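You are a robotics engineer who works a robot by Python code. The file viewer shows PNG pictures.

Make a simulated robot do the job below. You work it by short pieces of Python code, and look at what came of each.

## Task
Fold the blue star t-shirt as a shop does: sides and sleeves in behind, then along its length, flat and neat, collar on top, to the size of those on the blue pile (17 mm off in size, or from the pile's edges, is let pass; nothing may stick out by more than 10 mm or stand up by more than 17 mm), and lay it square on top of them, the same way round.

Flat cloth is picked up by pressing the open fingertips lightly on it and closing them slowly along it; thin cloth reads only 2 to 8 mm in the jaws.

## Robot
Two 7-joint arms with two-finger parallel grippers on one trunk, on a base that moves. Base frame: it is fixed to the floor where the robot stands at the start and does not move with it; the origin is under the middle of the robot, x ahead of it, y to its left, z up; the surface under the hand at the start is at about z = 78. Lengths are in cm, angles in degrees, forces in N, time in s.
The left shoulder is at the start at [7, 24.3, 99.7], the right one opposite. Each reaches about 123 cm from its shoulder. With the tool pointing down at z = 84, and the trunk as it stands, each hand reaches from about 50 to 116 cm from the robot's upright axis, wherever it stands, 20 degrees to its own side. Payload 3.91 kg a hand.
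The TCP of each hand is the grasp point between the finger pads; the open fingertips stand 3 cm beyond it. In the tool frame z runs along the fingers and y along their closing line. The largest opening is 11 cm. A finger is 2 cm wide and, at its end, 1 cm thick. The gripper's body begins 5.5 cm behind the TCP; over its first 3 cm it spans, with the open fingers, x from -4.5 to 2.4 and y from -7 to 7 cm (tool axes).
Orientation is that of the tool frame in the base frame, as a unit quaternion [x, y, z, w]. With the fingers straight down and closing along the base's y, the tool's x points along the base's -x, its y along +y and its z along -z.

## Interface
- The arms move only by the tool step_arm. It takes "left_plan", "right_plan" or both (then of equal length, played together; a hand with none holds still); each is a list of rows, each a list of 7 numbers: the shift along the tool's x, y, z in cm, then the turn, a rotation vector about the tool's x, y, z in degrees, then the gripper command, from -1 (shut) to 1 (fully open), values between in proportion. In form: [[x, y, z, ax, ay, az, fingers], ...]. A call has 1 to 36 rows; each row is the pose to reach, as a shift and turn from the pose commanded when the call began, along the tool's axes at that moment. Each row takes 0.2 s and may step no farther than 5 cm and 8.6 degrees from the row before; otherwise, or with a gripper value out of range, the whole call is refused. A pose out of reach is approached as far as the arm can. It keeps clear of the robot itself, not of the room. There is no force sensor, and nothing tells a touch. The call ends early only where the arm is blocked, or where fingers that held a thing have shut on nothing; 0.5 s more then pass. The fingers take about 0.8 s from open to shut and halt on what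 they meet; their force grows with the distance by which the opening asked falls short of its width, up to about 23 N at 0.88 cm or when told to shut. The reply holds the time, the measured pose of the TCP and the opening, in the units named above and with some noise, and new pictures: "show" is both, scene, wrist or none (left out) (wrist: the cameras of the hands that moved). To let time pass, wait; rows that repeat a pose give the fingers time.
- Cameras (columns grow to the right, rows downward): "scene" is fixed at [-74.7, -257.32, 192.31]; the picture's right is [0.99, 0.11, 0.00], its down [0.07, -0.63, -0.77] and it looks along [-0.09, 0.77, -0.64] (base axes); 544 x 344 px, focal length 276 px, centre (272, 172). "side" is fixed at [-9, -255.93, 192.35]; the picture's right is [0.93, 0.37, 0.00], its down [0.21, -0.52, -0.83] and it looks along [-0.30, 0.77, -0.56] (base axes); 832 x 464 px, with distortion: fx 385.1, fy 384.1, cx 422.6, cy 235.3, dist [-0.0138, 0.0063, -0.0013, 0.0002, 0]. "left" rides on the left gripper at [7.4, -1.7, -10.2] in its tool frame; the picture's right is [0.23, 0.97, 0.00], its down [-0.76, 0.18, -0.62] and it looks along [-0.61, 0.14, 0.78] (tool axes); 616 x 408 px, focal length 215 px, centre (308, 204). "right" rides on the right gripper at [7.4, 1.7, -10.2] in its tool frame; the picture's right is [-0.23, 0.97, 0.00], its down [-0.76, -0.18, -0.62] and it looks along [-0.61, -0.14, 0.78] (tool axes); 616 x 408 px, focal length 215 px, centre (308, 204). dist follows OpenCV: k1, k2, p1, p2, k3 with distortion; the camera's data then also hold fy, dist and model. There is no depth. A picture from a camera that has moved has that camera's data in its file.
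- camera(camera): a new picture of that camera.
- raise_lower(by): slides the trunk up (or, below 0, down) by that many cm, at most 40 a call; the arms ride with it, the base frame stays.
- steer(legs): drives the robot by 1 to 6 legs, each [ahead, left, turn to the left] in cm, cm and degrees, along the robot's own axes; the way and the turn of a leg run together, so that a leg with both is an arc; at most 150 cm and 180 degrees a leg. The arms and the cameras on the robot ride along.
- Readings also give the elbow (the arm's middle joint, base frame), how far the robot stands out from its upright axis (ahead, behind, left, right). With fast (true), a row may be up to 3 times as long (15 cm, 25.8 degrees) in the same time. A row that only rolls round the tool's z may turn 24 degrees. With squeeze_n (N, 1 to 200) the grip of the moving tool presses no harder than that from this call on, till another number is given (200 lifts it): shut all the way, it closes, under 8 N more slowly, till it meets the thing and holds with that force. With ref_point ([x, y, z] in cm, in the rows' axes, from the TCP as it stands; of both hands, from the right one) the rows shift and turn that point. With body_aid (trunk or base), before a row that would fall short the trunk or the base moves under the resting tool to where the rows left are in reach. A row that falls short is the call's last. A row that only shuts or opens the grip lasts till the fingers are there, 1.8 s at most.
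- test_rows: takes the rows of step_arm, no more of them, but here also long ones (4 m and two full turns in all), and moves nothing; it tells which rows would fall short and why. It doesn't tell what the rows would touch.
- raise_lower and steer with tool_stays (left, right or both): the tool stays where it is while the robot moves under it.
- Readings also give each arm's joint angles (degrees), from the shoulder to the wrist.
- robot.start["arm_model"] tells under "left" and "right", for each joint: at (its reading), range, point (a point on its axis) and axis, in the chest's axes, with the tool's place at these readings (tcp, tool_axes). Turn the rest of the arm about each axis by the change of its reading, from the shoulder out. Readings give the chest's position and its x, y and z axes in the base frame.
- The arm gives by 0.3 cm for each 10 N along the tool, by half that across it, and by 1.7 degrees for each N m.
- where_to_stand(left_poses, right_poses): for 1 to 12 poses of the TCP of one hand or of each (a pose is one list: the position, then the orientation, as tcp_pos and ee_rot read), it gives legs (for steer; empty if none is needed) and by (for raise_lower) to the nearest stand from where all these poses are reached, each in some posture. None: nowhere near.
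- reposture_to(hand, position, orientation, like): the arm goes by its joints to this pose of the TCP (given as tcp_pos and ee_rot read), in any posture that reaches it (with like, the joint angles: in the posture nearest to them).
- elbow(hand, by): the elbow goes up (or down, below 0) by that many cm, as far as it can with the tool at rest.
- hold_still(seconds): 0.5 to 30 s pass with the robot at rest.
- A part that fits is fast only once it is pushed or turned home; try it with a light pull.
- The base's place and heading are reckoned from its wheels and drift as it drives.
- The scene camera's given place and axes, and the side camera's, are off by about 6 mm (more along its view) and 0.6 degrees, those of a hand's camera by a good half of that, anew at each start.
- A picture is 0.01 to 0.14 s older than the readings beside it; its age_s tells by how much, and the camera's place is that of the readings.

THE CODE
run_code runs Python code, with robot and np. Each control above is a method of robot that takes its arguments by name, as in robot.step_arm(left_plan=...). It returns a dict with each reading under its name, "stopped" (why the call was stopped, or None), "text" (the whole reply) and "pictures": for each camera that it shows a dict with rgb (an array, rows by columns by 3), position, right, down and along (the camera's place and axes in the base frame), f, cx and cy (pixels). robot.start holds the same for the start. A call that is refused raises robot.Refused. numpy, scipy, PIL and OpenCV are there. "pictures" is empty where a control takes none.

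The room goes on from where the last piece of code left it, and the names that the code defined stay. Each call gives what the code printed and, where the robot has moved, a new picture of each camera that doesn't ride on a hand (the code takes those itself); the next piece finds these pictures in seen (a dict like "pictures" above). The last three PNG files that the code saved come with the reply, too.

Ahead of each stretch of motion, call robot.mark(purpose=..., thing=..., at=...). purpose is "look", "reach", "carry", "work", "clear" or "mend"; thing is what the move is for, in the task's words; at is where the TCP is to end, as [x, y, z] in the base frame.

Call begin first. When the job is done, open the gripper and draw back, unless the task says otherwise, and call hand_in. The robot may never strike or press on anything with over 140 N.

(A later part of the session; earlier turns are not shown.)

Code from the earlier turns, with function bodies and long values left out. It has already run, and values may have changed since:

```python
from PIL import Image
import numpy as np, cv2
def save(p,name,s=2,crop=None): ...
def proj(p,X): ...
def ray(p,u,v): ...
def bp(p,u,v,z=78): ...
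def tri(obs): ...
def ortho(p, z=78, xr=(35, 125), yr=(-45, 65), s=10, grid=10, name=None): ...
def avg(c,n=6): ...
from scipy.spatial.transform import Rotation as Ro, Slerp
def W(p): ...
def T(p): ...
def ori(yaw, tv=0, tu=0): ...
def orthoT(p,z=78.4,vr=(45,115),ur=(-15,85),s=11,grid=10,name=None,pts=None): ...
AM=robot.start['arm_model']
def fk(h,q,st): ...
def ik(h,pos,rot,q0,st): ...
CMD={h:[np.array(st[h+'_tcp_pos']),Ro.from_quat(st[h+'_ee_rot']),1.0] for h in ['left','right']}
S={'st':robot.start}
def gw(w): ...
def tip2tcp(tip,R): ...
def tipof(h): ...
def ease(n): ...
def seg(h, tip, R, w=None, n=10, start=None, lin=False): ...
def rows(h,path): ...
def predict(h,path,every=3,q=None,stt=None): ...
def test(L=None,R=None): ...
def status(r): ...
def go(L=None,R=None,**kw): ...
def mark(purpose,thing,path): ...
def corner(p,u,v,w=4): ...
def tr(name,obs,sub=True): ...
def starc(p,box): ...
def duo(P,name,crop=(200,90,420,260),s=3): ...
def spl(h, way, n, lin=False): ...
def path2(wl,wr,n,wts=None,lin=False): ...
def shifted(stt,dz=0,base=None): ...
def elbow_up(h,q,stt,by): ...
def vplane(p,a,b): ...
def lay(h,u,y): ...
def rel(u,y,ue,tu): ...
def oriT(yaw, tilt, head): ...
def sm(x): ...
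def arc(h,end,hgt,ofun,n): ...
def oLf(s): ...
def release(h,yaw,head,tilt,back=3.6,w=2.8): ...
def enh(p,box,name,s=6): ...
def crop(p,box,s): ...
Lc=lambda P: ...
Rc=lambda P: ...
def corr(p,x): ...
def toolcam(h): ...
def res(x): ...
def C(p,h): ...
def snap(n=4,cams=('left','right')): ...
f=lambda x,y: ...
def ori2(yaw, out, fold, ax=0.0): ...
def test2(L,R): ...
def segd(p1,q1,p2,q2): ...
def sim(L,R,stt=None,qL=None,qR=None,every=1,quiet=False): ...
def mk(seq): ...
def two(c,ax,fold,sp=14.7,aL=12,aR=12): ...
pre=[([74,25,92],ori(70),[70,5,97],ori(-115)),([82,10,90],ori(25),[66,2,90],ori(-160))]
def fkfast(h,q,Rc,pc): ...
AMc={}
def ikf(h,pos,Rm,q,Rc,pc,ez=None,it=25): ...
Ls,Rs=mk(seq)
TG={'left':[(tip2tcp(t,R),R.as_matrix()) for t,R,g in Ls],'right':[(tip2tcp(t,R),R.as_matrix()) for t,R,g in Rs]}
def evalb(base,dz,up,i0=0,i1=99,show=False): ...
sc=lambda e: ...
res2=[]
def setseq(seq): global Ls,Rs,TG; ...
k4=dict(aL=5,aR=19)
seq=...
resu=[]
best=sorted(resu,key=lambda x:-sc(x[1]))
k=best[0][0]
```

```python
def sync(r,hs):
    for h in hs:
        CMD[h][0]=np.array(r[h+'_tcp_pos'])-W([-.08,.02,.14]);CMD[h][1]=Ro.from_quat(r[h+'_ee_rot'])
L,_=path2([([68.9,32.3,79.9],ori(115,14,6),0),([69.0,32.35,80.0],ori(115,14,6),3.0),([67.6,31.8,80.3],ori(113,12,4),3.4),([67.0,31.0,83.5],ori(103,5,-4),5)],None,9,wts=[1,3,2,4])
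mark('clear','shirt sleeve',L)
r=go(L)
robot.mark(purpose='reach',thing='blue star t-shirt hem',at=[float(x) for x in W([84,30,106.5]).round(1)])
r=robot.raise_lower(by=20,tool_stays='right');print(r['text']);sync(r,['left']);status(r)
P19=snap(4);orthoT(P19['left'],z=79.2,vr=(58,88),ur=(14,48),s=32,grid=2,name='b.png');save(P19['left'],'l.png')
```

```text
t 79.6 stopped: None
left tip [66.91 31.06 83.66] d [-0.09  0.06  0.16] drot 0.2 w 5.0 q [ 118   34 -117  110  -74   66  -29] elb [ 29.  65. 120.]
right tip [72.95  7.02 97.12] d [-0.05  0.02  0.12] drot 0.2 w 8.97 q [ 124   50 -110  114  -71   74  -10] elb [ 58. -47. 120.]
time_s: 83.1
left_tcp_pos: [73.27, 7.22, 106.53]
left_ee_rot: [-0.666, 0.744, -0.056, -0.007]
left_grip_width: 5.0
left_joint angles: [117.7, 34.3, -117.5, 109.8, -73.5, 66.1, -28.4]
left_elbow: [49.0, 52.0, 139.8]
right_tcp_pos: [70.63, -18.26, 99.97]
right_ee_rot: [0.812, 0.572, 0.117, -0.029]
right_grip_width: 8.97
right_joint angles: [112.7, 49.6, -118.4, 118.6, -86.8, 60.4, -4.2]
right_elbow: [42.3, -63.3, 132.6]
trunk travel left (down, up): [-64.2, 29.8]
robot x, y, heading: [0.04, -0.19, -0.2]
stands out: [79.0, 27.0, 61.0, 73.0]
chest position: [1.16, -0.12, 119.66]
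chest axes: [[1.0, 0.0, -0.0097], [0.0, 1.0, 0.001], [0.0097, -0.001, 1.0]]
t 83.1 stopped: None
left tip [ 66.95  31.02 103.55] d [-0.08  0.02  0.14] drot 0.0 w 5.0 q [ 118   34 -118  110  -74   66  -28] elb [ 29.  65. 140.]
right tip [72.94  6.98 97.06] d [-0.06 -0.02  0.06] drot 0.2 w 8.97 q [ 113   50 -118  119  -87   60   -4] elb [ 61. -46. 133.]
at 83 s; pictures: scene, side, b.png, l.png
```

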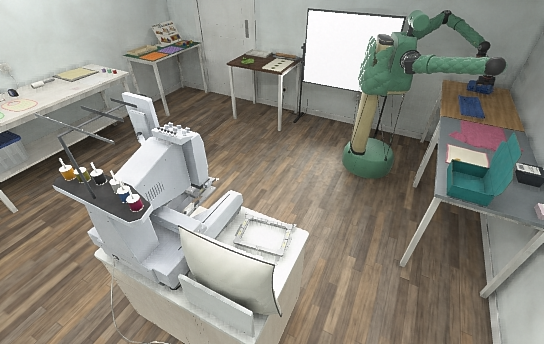

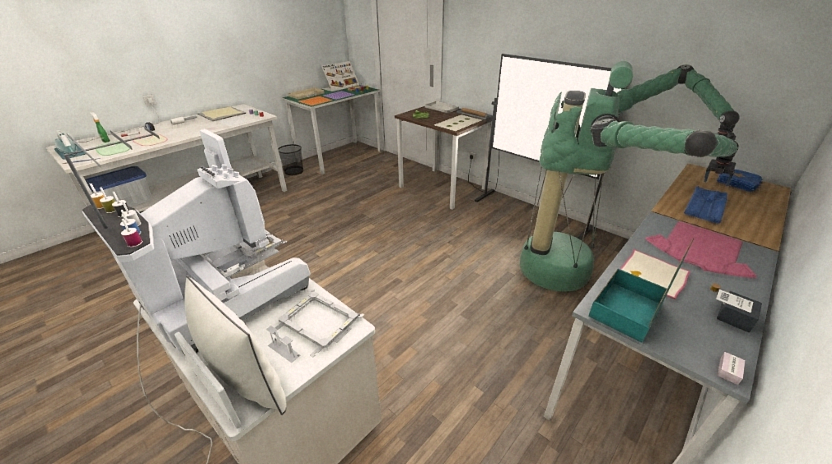

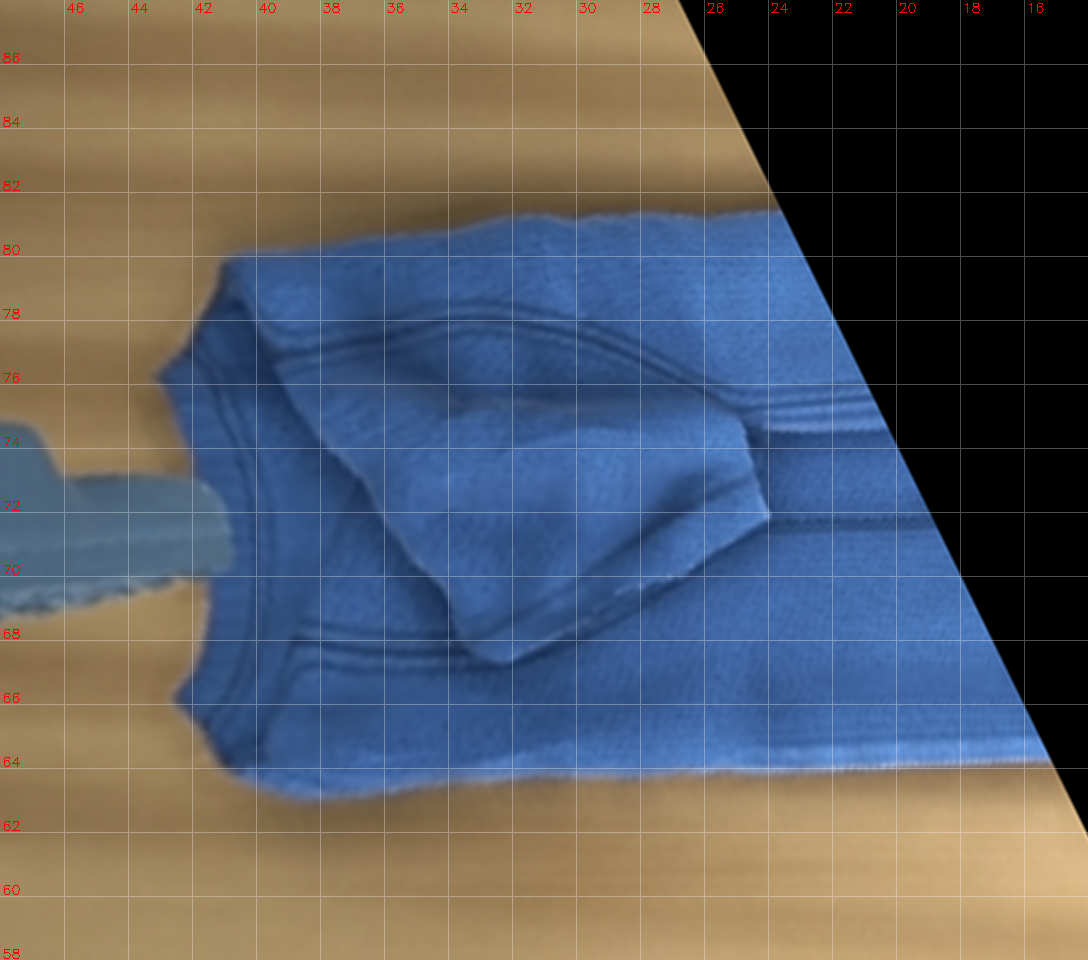

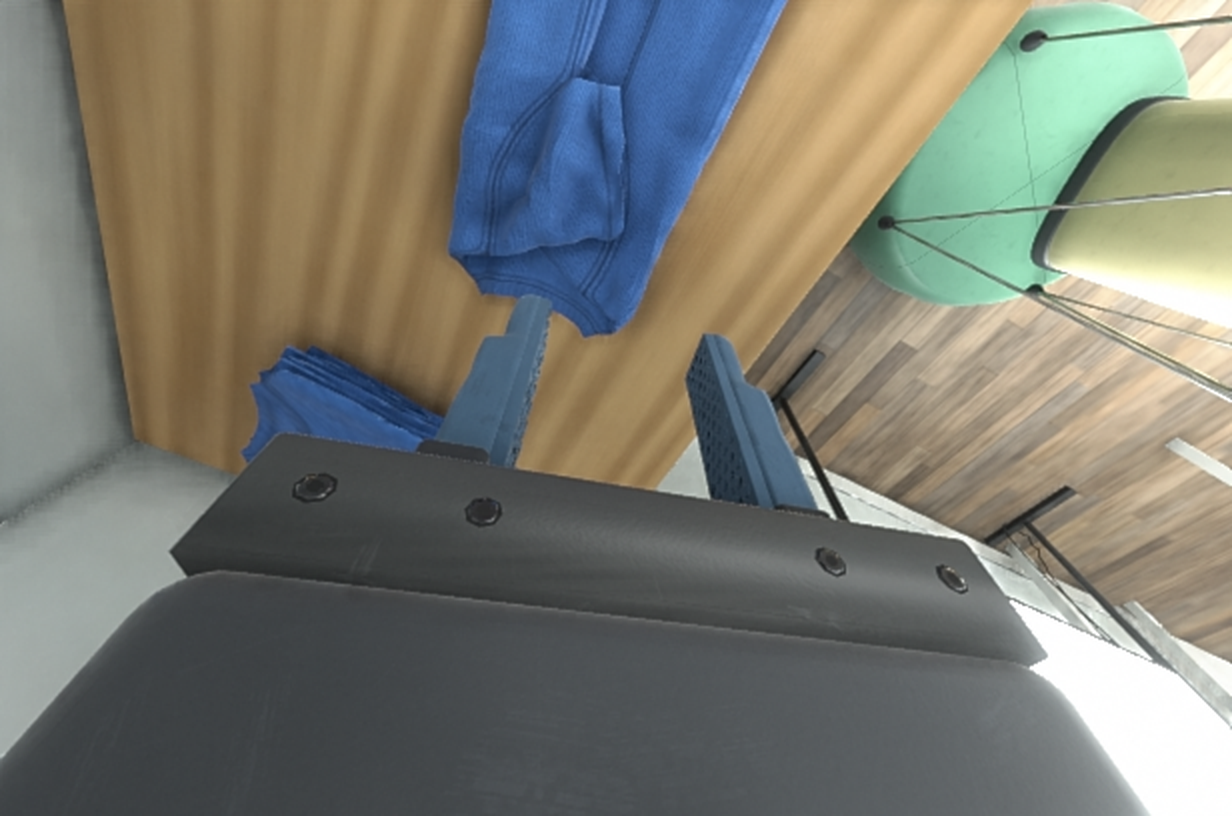

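```python
d=W([17,-1,0])
r=robot.steer(legs=[[float(d[0]),float(d[1]),0]],tool_stays='right');print(r['text']);sync(r,['left']);status(r)
P20=snap(4);save(P20['left'],'l.png')
a=orthoT(P20['left'],z=79.2,vr=(58,88),ur=(20,48),s=22,grid=2);b=orthoT(P20['right'],z=79.0,vr=(58,88),ur=(-12,20),s=22,grid=2);Image.fromarray(np.hstack([a,b])).save('a.png')
a=orthoT(P19['left'],z=79.2,vr=(58,88),ur=(20,48),s=22,grid=2);b=orthoT(P19['right'],z=79.0,vr=(58,88),ur=(-12,20),s=22,grid=2);Image.fromarray(np.hstack([a,b])).save('b.png')
```

```text
time_s: 87.2
left_tcp_pos: [88.82, 0.48, 106.66]
left_ee_rot: [-0.665, 0.744, -0.056, -0.008]
left_grip_width: 5.0
left_joint angles: [117.7, 34.3, -117.5, 109.8, -73.5, 66.2, -28.5]
left_elbow: [64.7, 45.3, 139.9]
right_tcp_pos: [70.39, -18.37, 100.13]
right_ee_rot: [0.812, 0.571, 0.118, -0.028]
right_grip_width: 8.97
right_joint angles: [114.7, 47.7, -118.0, 137.6, -95.3, 61.0, 18.7]
right_elbow: [58.5, -68.7, 134.4]
trunk travel left (down, up): [-64.2, 29.8]
robot x, y, heading: [15.75, -6.73, 0.0]
stands out: [79.0, 27.0, 61.0, 71.0]
chest position: [16.66, -6.69, 119.65]
chest axes: [[1.0, -0.0022, -0.0091], [0.0022, 1.0, 0.0005], [0.0091, -0.0005, 1.0]]
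t 87.2 stopped: None
left tip [ 83.86  29.84 103.68] d [-0.08  0.02  0.14] drot 0.0 w 5.0 q [ 118   34 -118  110  -74   66  -28] elb [ 46.  64. 140.]
right tip [72.76  6.8  97.22] d [-0.24 -0.2   0.22] drot 0.4 w 8.97 q [ 115   48 -118  138  -95   61   19] elb [ 78. -45. 134.]
at 87 s; pictures: scene, side, l.png, a.png, b.png
```

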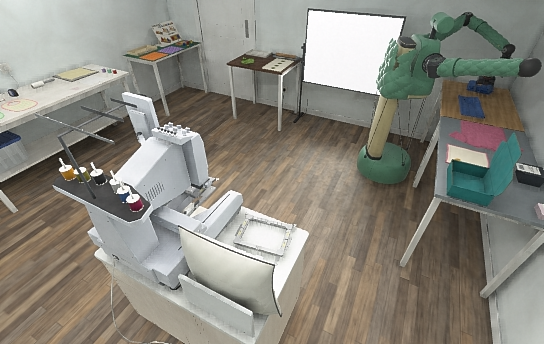

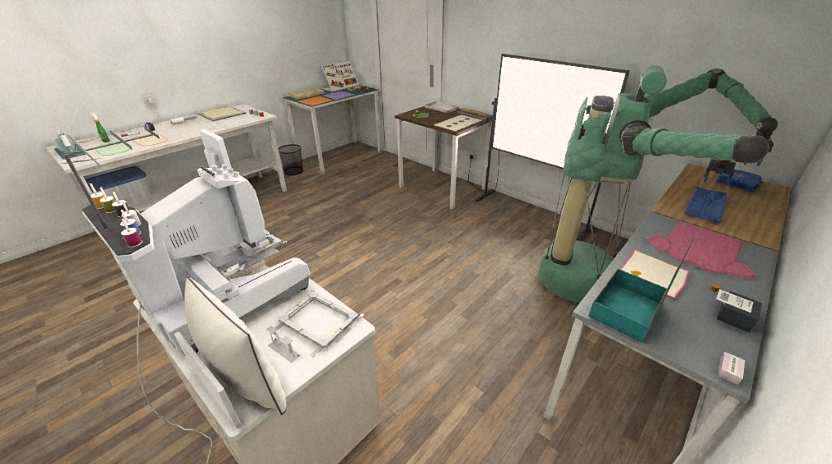

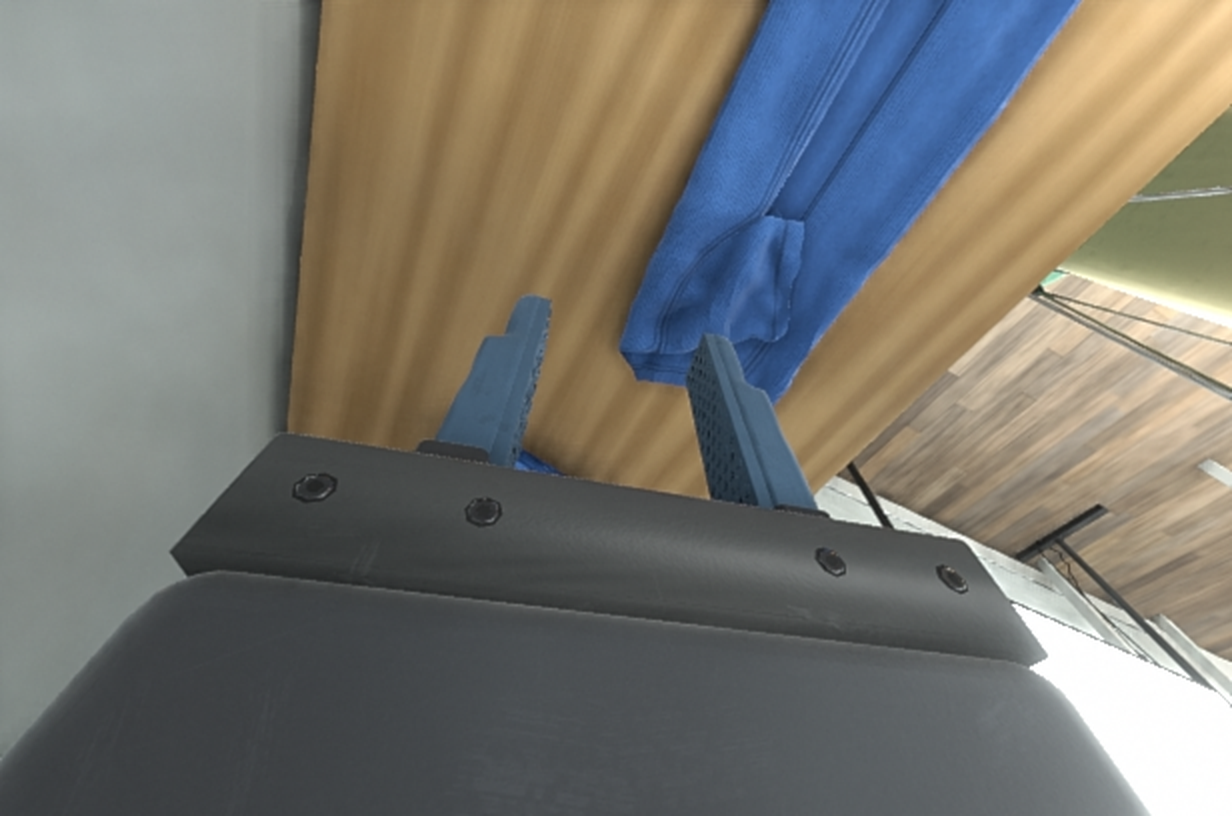

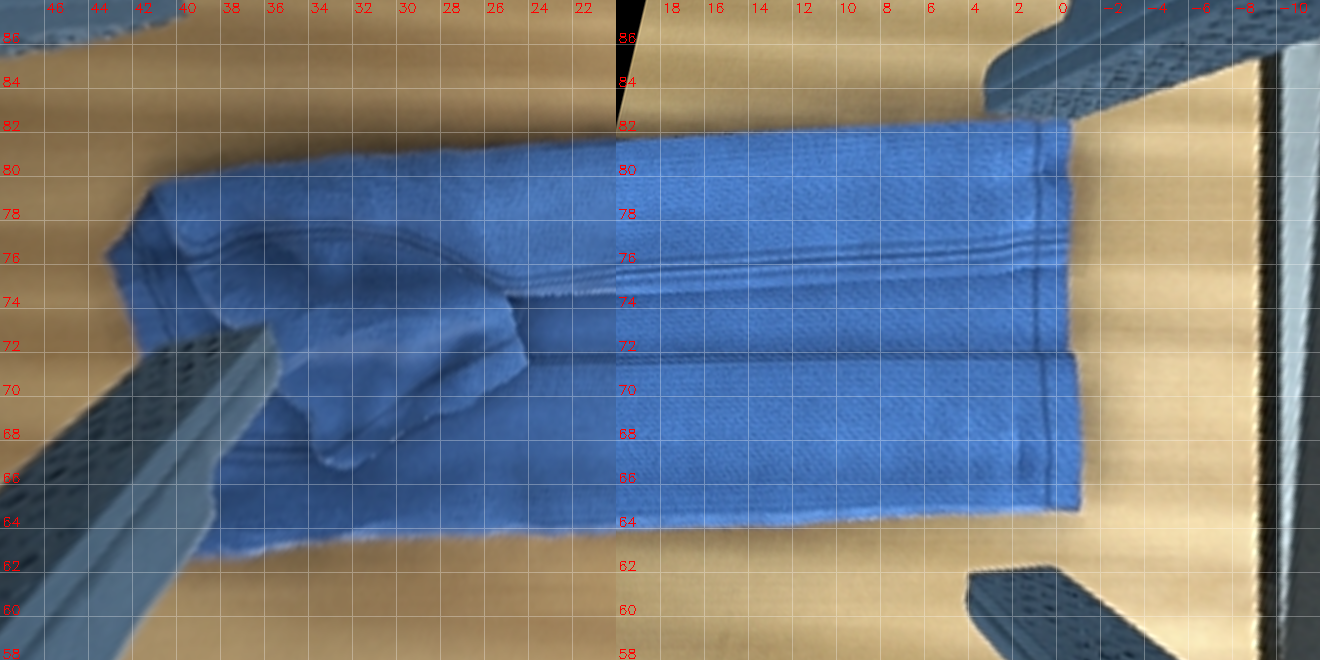

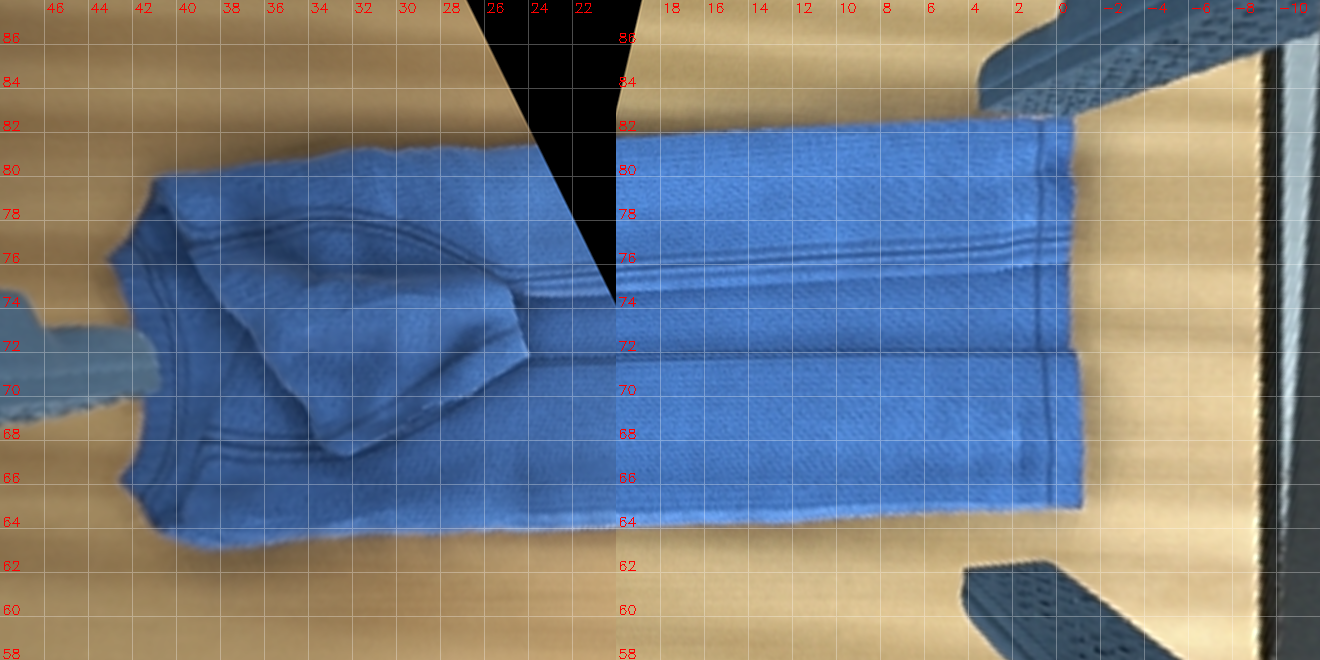

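```python
sync(r,['right'])
AX=2.3;eb=np.array([-np.sin(np.radians(AX)),np.cos(np.radians(AX)),0])
padc=np.array([73.6,2.1,78.2]);w0=4.0
g=two(padc-eb*w0/2,AX,5,sp=14.5)
L,R=path2([(g[0]+[2.5,8,12],ori2(22,-12,0,AX),4.5),(g[0]+[0,0,2.2],g[1],w0),(g[0],g[1],w0)],
          [(g[2]+[0.5,1.5,9],ori2(-160,8,5,AX),5.5),(g[2]+[0,0,2.2],g[3],w0),(g[2],g[3],w0)],22,wts=[46,15,5])
print(test2(L,R));qL,qR,o=sim(L,R,every=4)
def foldpath(c0,c1,hgt,f0,f1,ax0,ax1,n,sp,**k):
    Lp=[];Rp=[]
    for s in ease(n):
        a=np.pi*s;c=c0+(c1-c0)*(1-np.cos(a))/2;c[2]=c0[2]+(c1[2]-c0[2])*s+hgt*np.sin(a)
        t=two(c,ax0+(ax1-ax0)*s,f0+(f1-f0)*sm((s-.15)/.8),sp=sp,**k);Lp.append((t[0],t[1],-1));Rp.append((t[2],t[3],-1))
    return Lp,Rp
FL,FR=foldpath(padc.copy(),np.array([71.8,38.3,80.7]),14,5,-30,AX,2.5,12,14.5)
print(test2(L+FL,R+FR));sim(FL,FR,qL=qL,qR=qR,every=2);
```

```text
every row is in reach
3 [ 84.  26. 103.] [ 114   31 -115  107  -71   68  -43] [ 49.  62. 138.] 0.0 | [ 114   48 -119  139  -98   62   34] [ 78. -45. 134.] 0.0 d 30.2
7 [ 84.  20. 100.] [ 110   25 -112  105  -69   71  -62] [ 54.  59. 135.] 0.0 | [ 111   48 -119  142 -103   65   57] [ 79. -45. 132.] 0.0 d 28.3
11 [84. 13. 94.] [ 104   17 -111  101  -70   74  -83] [ 60.  53. 131.] 0.0 | [ 106   48 -120  144 -109   68   82] [ 80. -45. 129.] 0.0 d 26.1
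15 [83.  5. 87.] [  98    8 -111   96  -73   76 -100] [ 65.  46. 126.] 0.0 | [ 100   48 -122  144 -117   70  104] [ 80. -45. 124.] 0.0 d 24.1
19 [81.  0. 80.] [  93    2 -114   94  -77   75 -110] [ 67.  41. 121.] 0.0 | [  92   48 -123  143 -128   72  120] [ 81. -45. 119.] 0.0 d 22.1
21 [81.  0. 78.] [  92    2 -115   93  -78   74 -110] [ 67.  40. 120.] 0.0 | [  91   48 -123  142 -130   71  121] [ 81. -45. 118.] 0.0 d 22.0
every row is in reach
1 [81.  4. 84.] [  96    6 -113   97  -76   76 -111] [ 66.  44. 124.] 0.0 | [  95   45 -119  143 -122   74  122] [ 82. -42. 122.] 0.0 d 21.8
3 [80. 10. 90.] [ 100   14 -110  102  -73   77 -115] [ 62.  51. 128.] 0.0 | [ 100   36 -112  140 -109   78  123] [ 84. -34. 126.] 0.0 d 21.3
5 [80. 21. 93.] [  99   29 -107  106  -70   75 -127] [ 54.  62. 126.] 0.0 | [ 102   19 -108  127  -94   86  122] [ 85. -18. 130.] 0.0 d 19.4
7 [79. 31. 91.] [  94   42 -104  104  -65   73 -144] [ 45.  70. 122.] 0.0 | [ 100    3 -109  108  -86   95  118] [ 82.  -3. 128.] 0.0 d 15.8
9 [79. 37. 86.] [  88   46 -103   99  -62   71 -156] [ 41.  72. 117.] 0.0 | [  96   -6 -112   95  -84   98  113] [ 79.   5. 124.] 0.0 d 13.6
11 [79. 39. 81.] [  84   46 -104   96  -62   69 -160] [ 41.  72. 115.] 0.0 | [  92   -9 -115   91  -86   97  113] [ 78.   7. 120.] 0.0 d 13.6
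at 87 s; pictures: scene, side
```

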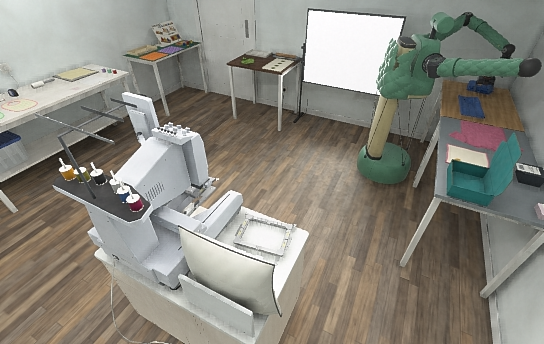

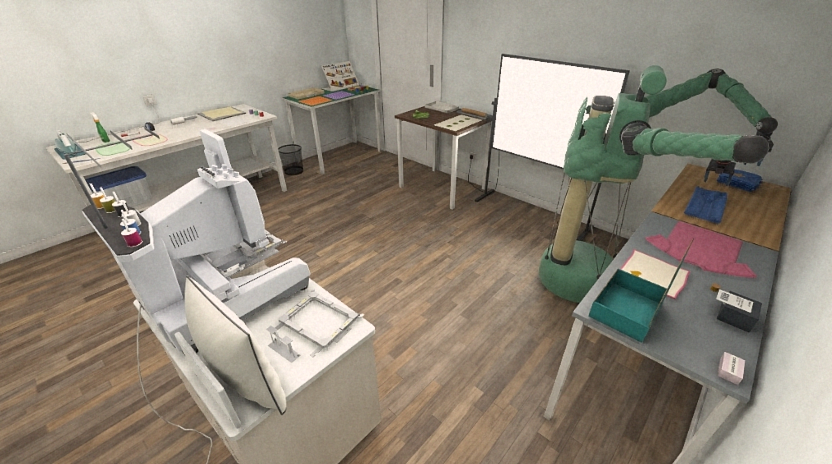

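```python
k3=dict(aL=14,aR=10)
g=two(padc-eb*w0/2,AX,5,sp=14.5,**k3)
L,R=path2([(g[0]+[2.5,8,12],ori2(22,-12,0,AX),4.5),(g[0]+[0,0,2.2],g[1],w0),(g[0],g[1],w0)],
          [(g[2]+[1.5,1.5,8],ori2(-160,5,5,AX),5.5),(g[2]+[0,0,2.2],g[3],w0),(g[2],g[3],w0)],22,wts=[46,15,5])
print(test2(L,R))
mark('reach','blue star t-shirt hem',L)
r=go(L,R)
P21=snap(3);duo(P21,'a.png',(160,20,460,260),2)
```

```text
every row is in reach
t 91.9 stopped: None
left tip [80.93  0.4  78.5 ] d [0.  0.  0.3] drot 0.2 w 4.1 q [  93    2 -114   93  -77   75 -110] elb [ 67.  41. 121.]
right tip [66.36 -0.25 78.42] d [-0.08 -0.06  0.22] drot 0.2 w 4.08 q [  92   48 -124  142 -128   70  120] elb [ 81. -45. 119.]
at 92 s; pictures: scene, side, a.png
```

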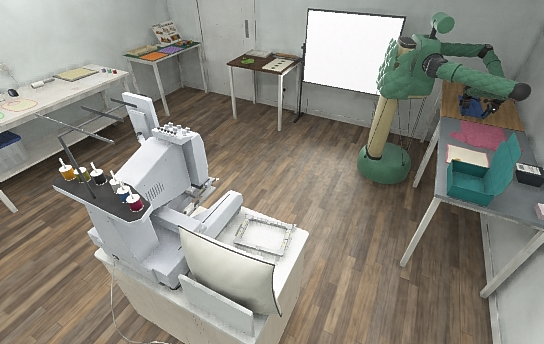

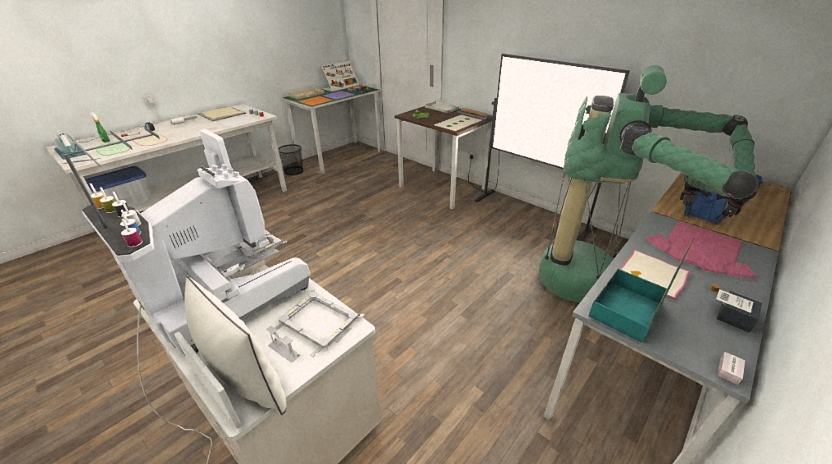

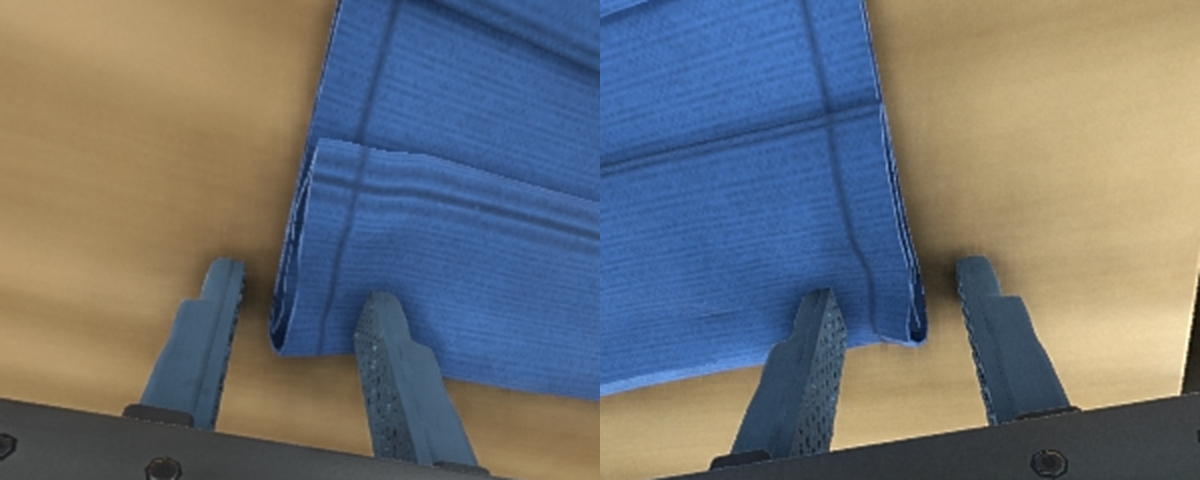

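```python
g=two(padc-eb*0.4+[0,0,0.08],AX,5,sp=14.5,**k3)
L=seg('left',g[0],g[1],w=0.6,n=6,lin=True);R=seg('right',g[2],g[3],w=0.6,n=6,lin=True)
L+=[(L[-1][0],L[-1][1],-1)];R+=[(R[-1][0],R[-1][1],-1)]
mark('work','blue star t-shirt hem',L)
r=go(L,R)
P22=snap(3);duo(P22,'a.png',(200,20,420,260),3)
```

```text
t 98.5 stopped: None
left tip [80.87  1.95 78.49] d [ 0.01 -0.04  0.21] drot 0.2 w 0.7 q [  93    4 -114   94  -77   75 -111] elb [ 67.  42. 121.]
right tip [66.29  1.39 78.47] d [-0.08 -0.02  0.19] drot 0.4 w 0.42 q [  92   46 -123  142 -127   70  121] elb [ 81. -43. 119.]
at 99 s; pictures: scene, side, a.png
```

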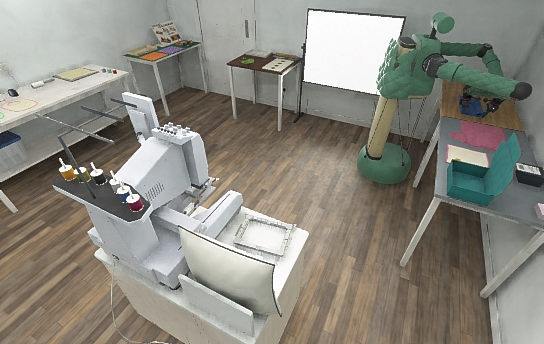

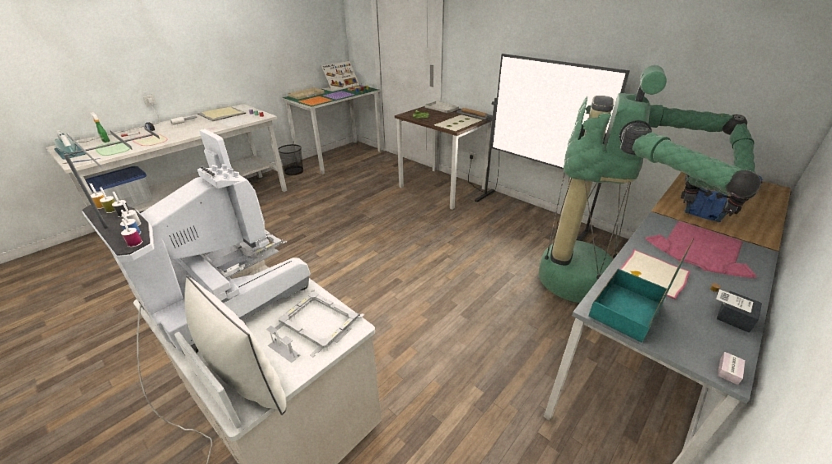

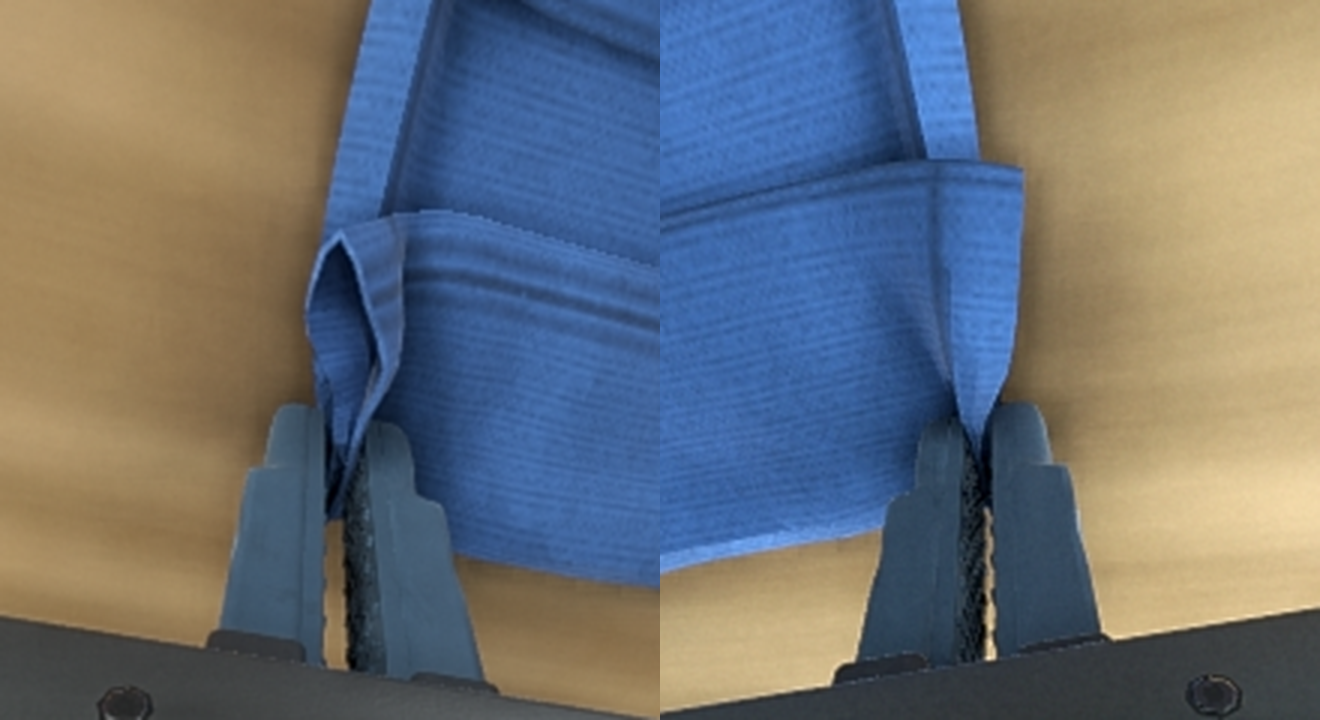

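```python
c0=(tipof('left')+tipof('right'))/2
L,R=foldpath(c0,np.array([71.8,38.3,80.7]),14,5,-30,AX,2.5,26,14.55,**k3)
print(test2(L,R))
mark('work','blue star t-shirt',L)
r=go(L,R)
P23=snap(3,('left','right','side'));duo(P23,'a.png',(120,0,500,270),2)
save(P23['side'],'s.png',10,(660,130,770,230))
a=orthoT(P23['left'],z=79.5,vr=(58,88),ur=(16,48),s=20,grid=2);b=orthoT(P23['right'],z=79.5,vr=(58,88),ur=(16,48),s=20,grid=2);Image.fromarray(np.hstack([a,b])).save('b.png')
```

```text
every row is in reach
t 104.8 stopped: None
left tip [79.04 38.64 80.82] d [-0.03  0.02  0.12] drot 0.2 w 0.4 q [  84   46 -103   97  -63   71 -159] elb [ 41.  72. 115.]
right tip [64.5  38.03 80.81] d [-0.03  0.04  0.11] drot 0.3 w 0.4 q [  94   -9 -116   92  -83   95  113] elb [ 78.   7. 122.]
at 105 s; pictures: scene, side, a.png, s.png, b.png
```

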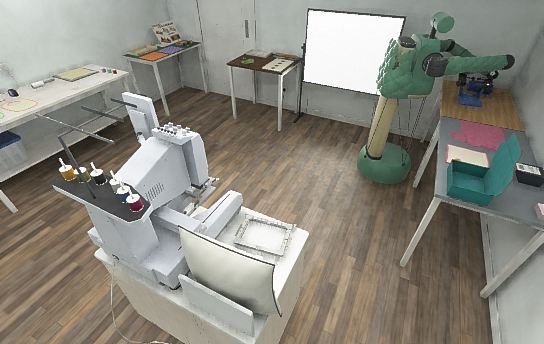

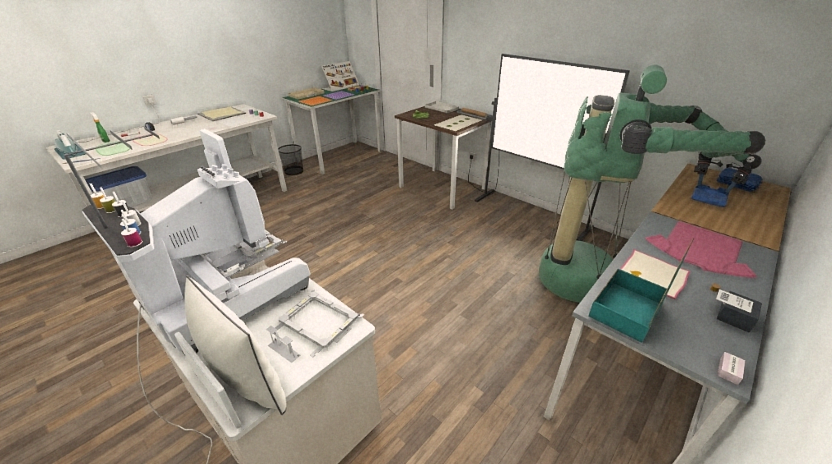

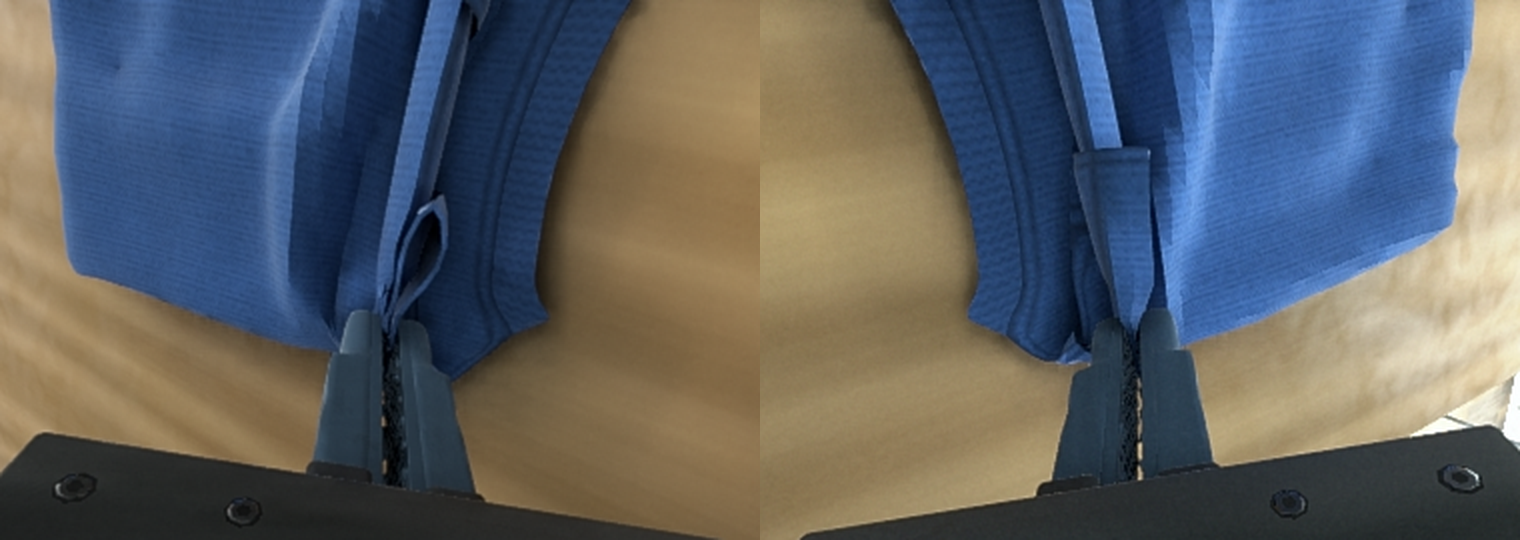

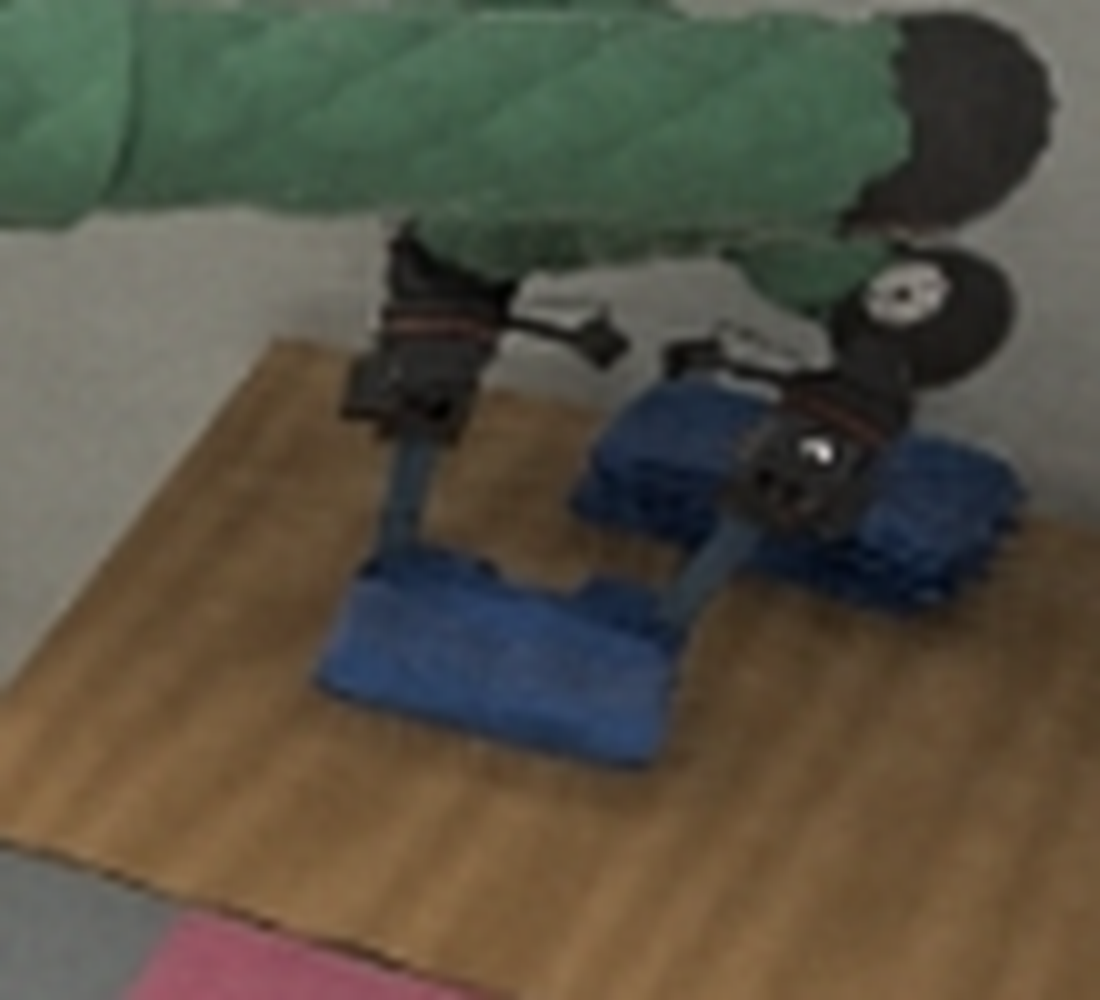

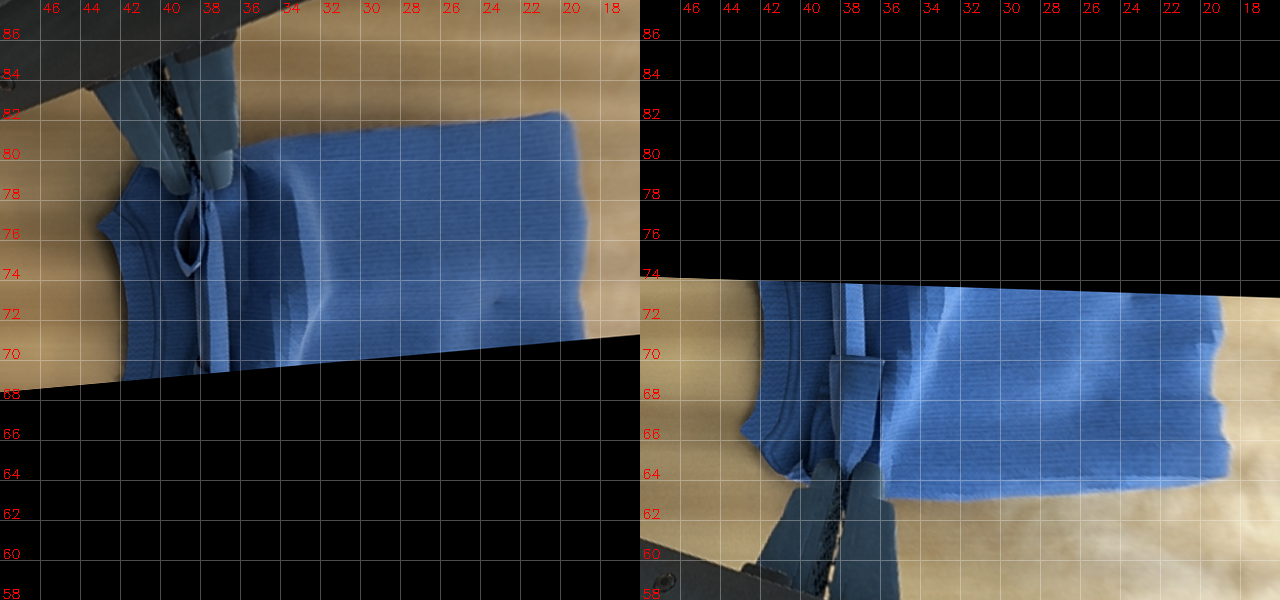

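```python
def way2(lst):
    wl=[];wr=[]
    for c,ax,f,w,k in lst:
        t=two(c,ax,f,**k);wl.append((t[0],t[1],w));wr.append((t[2],t[3],w))
    return wl,wr
kk=dict(sp=14.55,**k3)
c=np.array([71.8,38.3,80.7]);c1=c+1.4*np.array([0,-np.cos(np.radians(30)),np.sin(np.radians(30))])
wl,wr=way2([(c1,2.5,-30,3.2,kk),(c1+[-.1,2,.1],2.5,-27,3.2,kk),(c1+[-.15,3.8,1.0],2.5,-21,3.2,kk),([71.7,41,89],2.5,-8,4.5,dict(sp=14.8,aL=9,aR=16))])
L1,R1=path2(wl[:1],wr[:1],3)
mark('clear','blue star t-shirt hem',L1)
r=go(L1,R1)
L,R=path2(wl[1:],wr[1:],11,wts=[4,4,9]);print(test2(L,R))
mark('clear','blue star t-shirt hem',L)
r=go(L,R)
P24=snap(4,('left','right','side'));duo(P24,'a.png',(120,0,500,270),2)
save(P24['side'],'s.png',14,(680,165,760,220))
def orth2(P,z,vr,ur,s,name,split):
    a=orthoT(P['left'],z=z,vr=vr,ur=ur,s=s,grid=2);b=orthoT(P['right'],z=z,vr=vr,ur=ur,s=s,grid=2)
    k=int((vr[1]-split)*s);a[k:]=b[k:];Image.fromarray(a).save(name)
orth2(P24,79.8,(58,88),(16,48),32,'b.png',72);print(T(P24['left']['position']),T(P24['right']['position']))
```

```text
t 105.9 stopped: None
left tip [79.08 37.44 81.51] d [0.02 0.04 0.11] drot 0.2 w 3.2 q [  85   46 -103   98  -62   71 -158] elb [ 41.  71. 115.]
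right tip [64.51 36.83 81.51] d [-0.02  0.06  0.11] drot 0.4 w 3.17 q [  95   -8 -116   94  -83   95  114] elb [ 78.   6. 123.]
every row is in reach
t 109.3 stopped: None
left tip [78.92 41.28 89.12] d [-0.18 -0.05  0.12] drot 0.4 w 4.5 q [  98   45 -109  105  -76   77 -142] elb [ 42.  72. 124.]
right tip [64.24 40.68 89.02] d [-0.07  0.    0.02] drot 0.4 w 4.38 q [ 101   -3 -109  104  -94   83  122] elb [ 80.   2. 129.]
[ 73.8350417   41.1158814  103.11039362] [ 67.45036041  41.3769187  103.56444773]
at 109 s; pictures: scene, side, a.png, s.png, b.png
```

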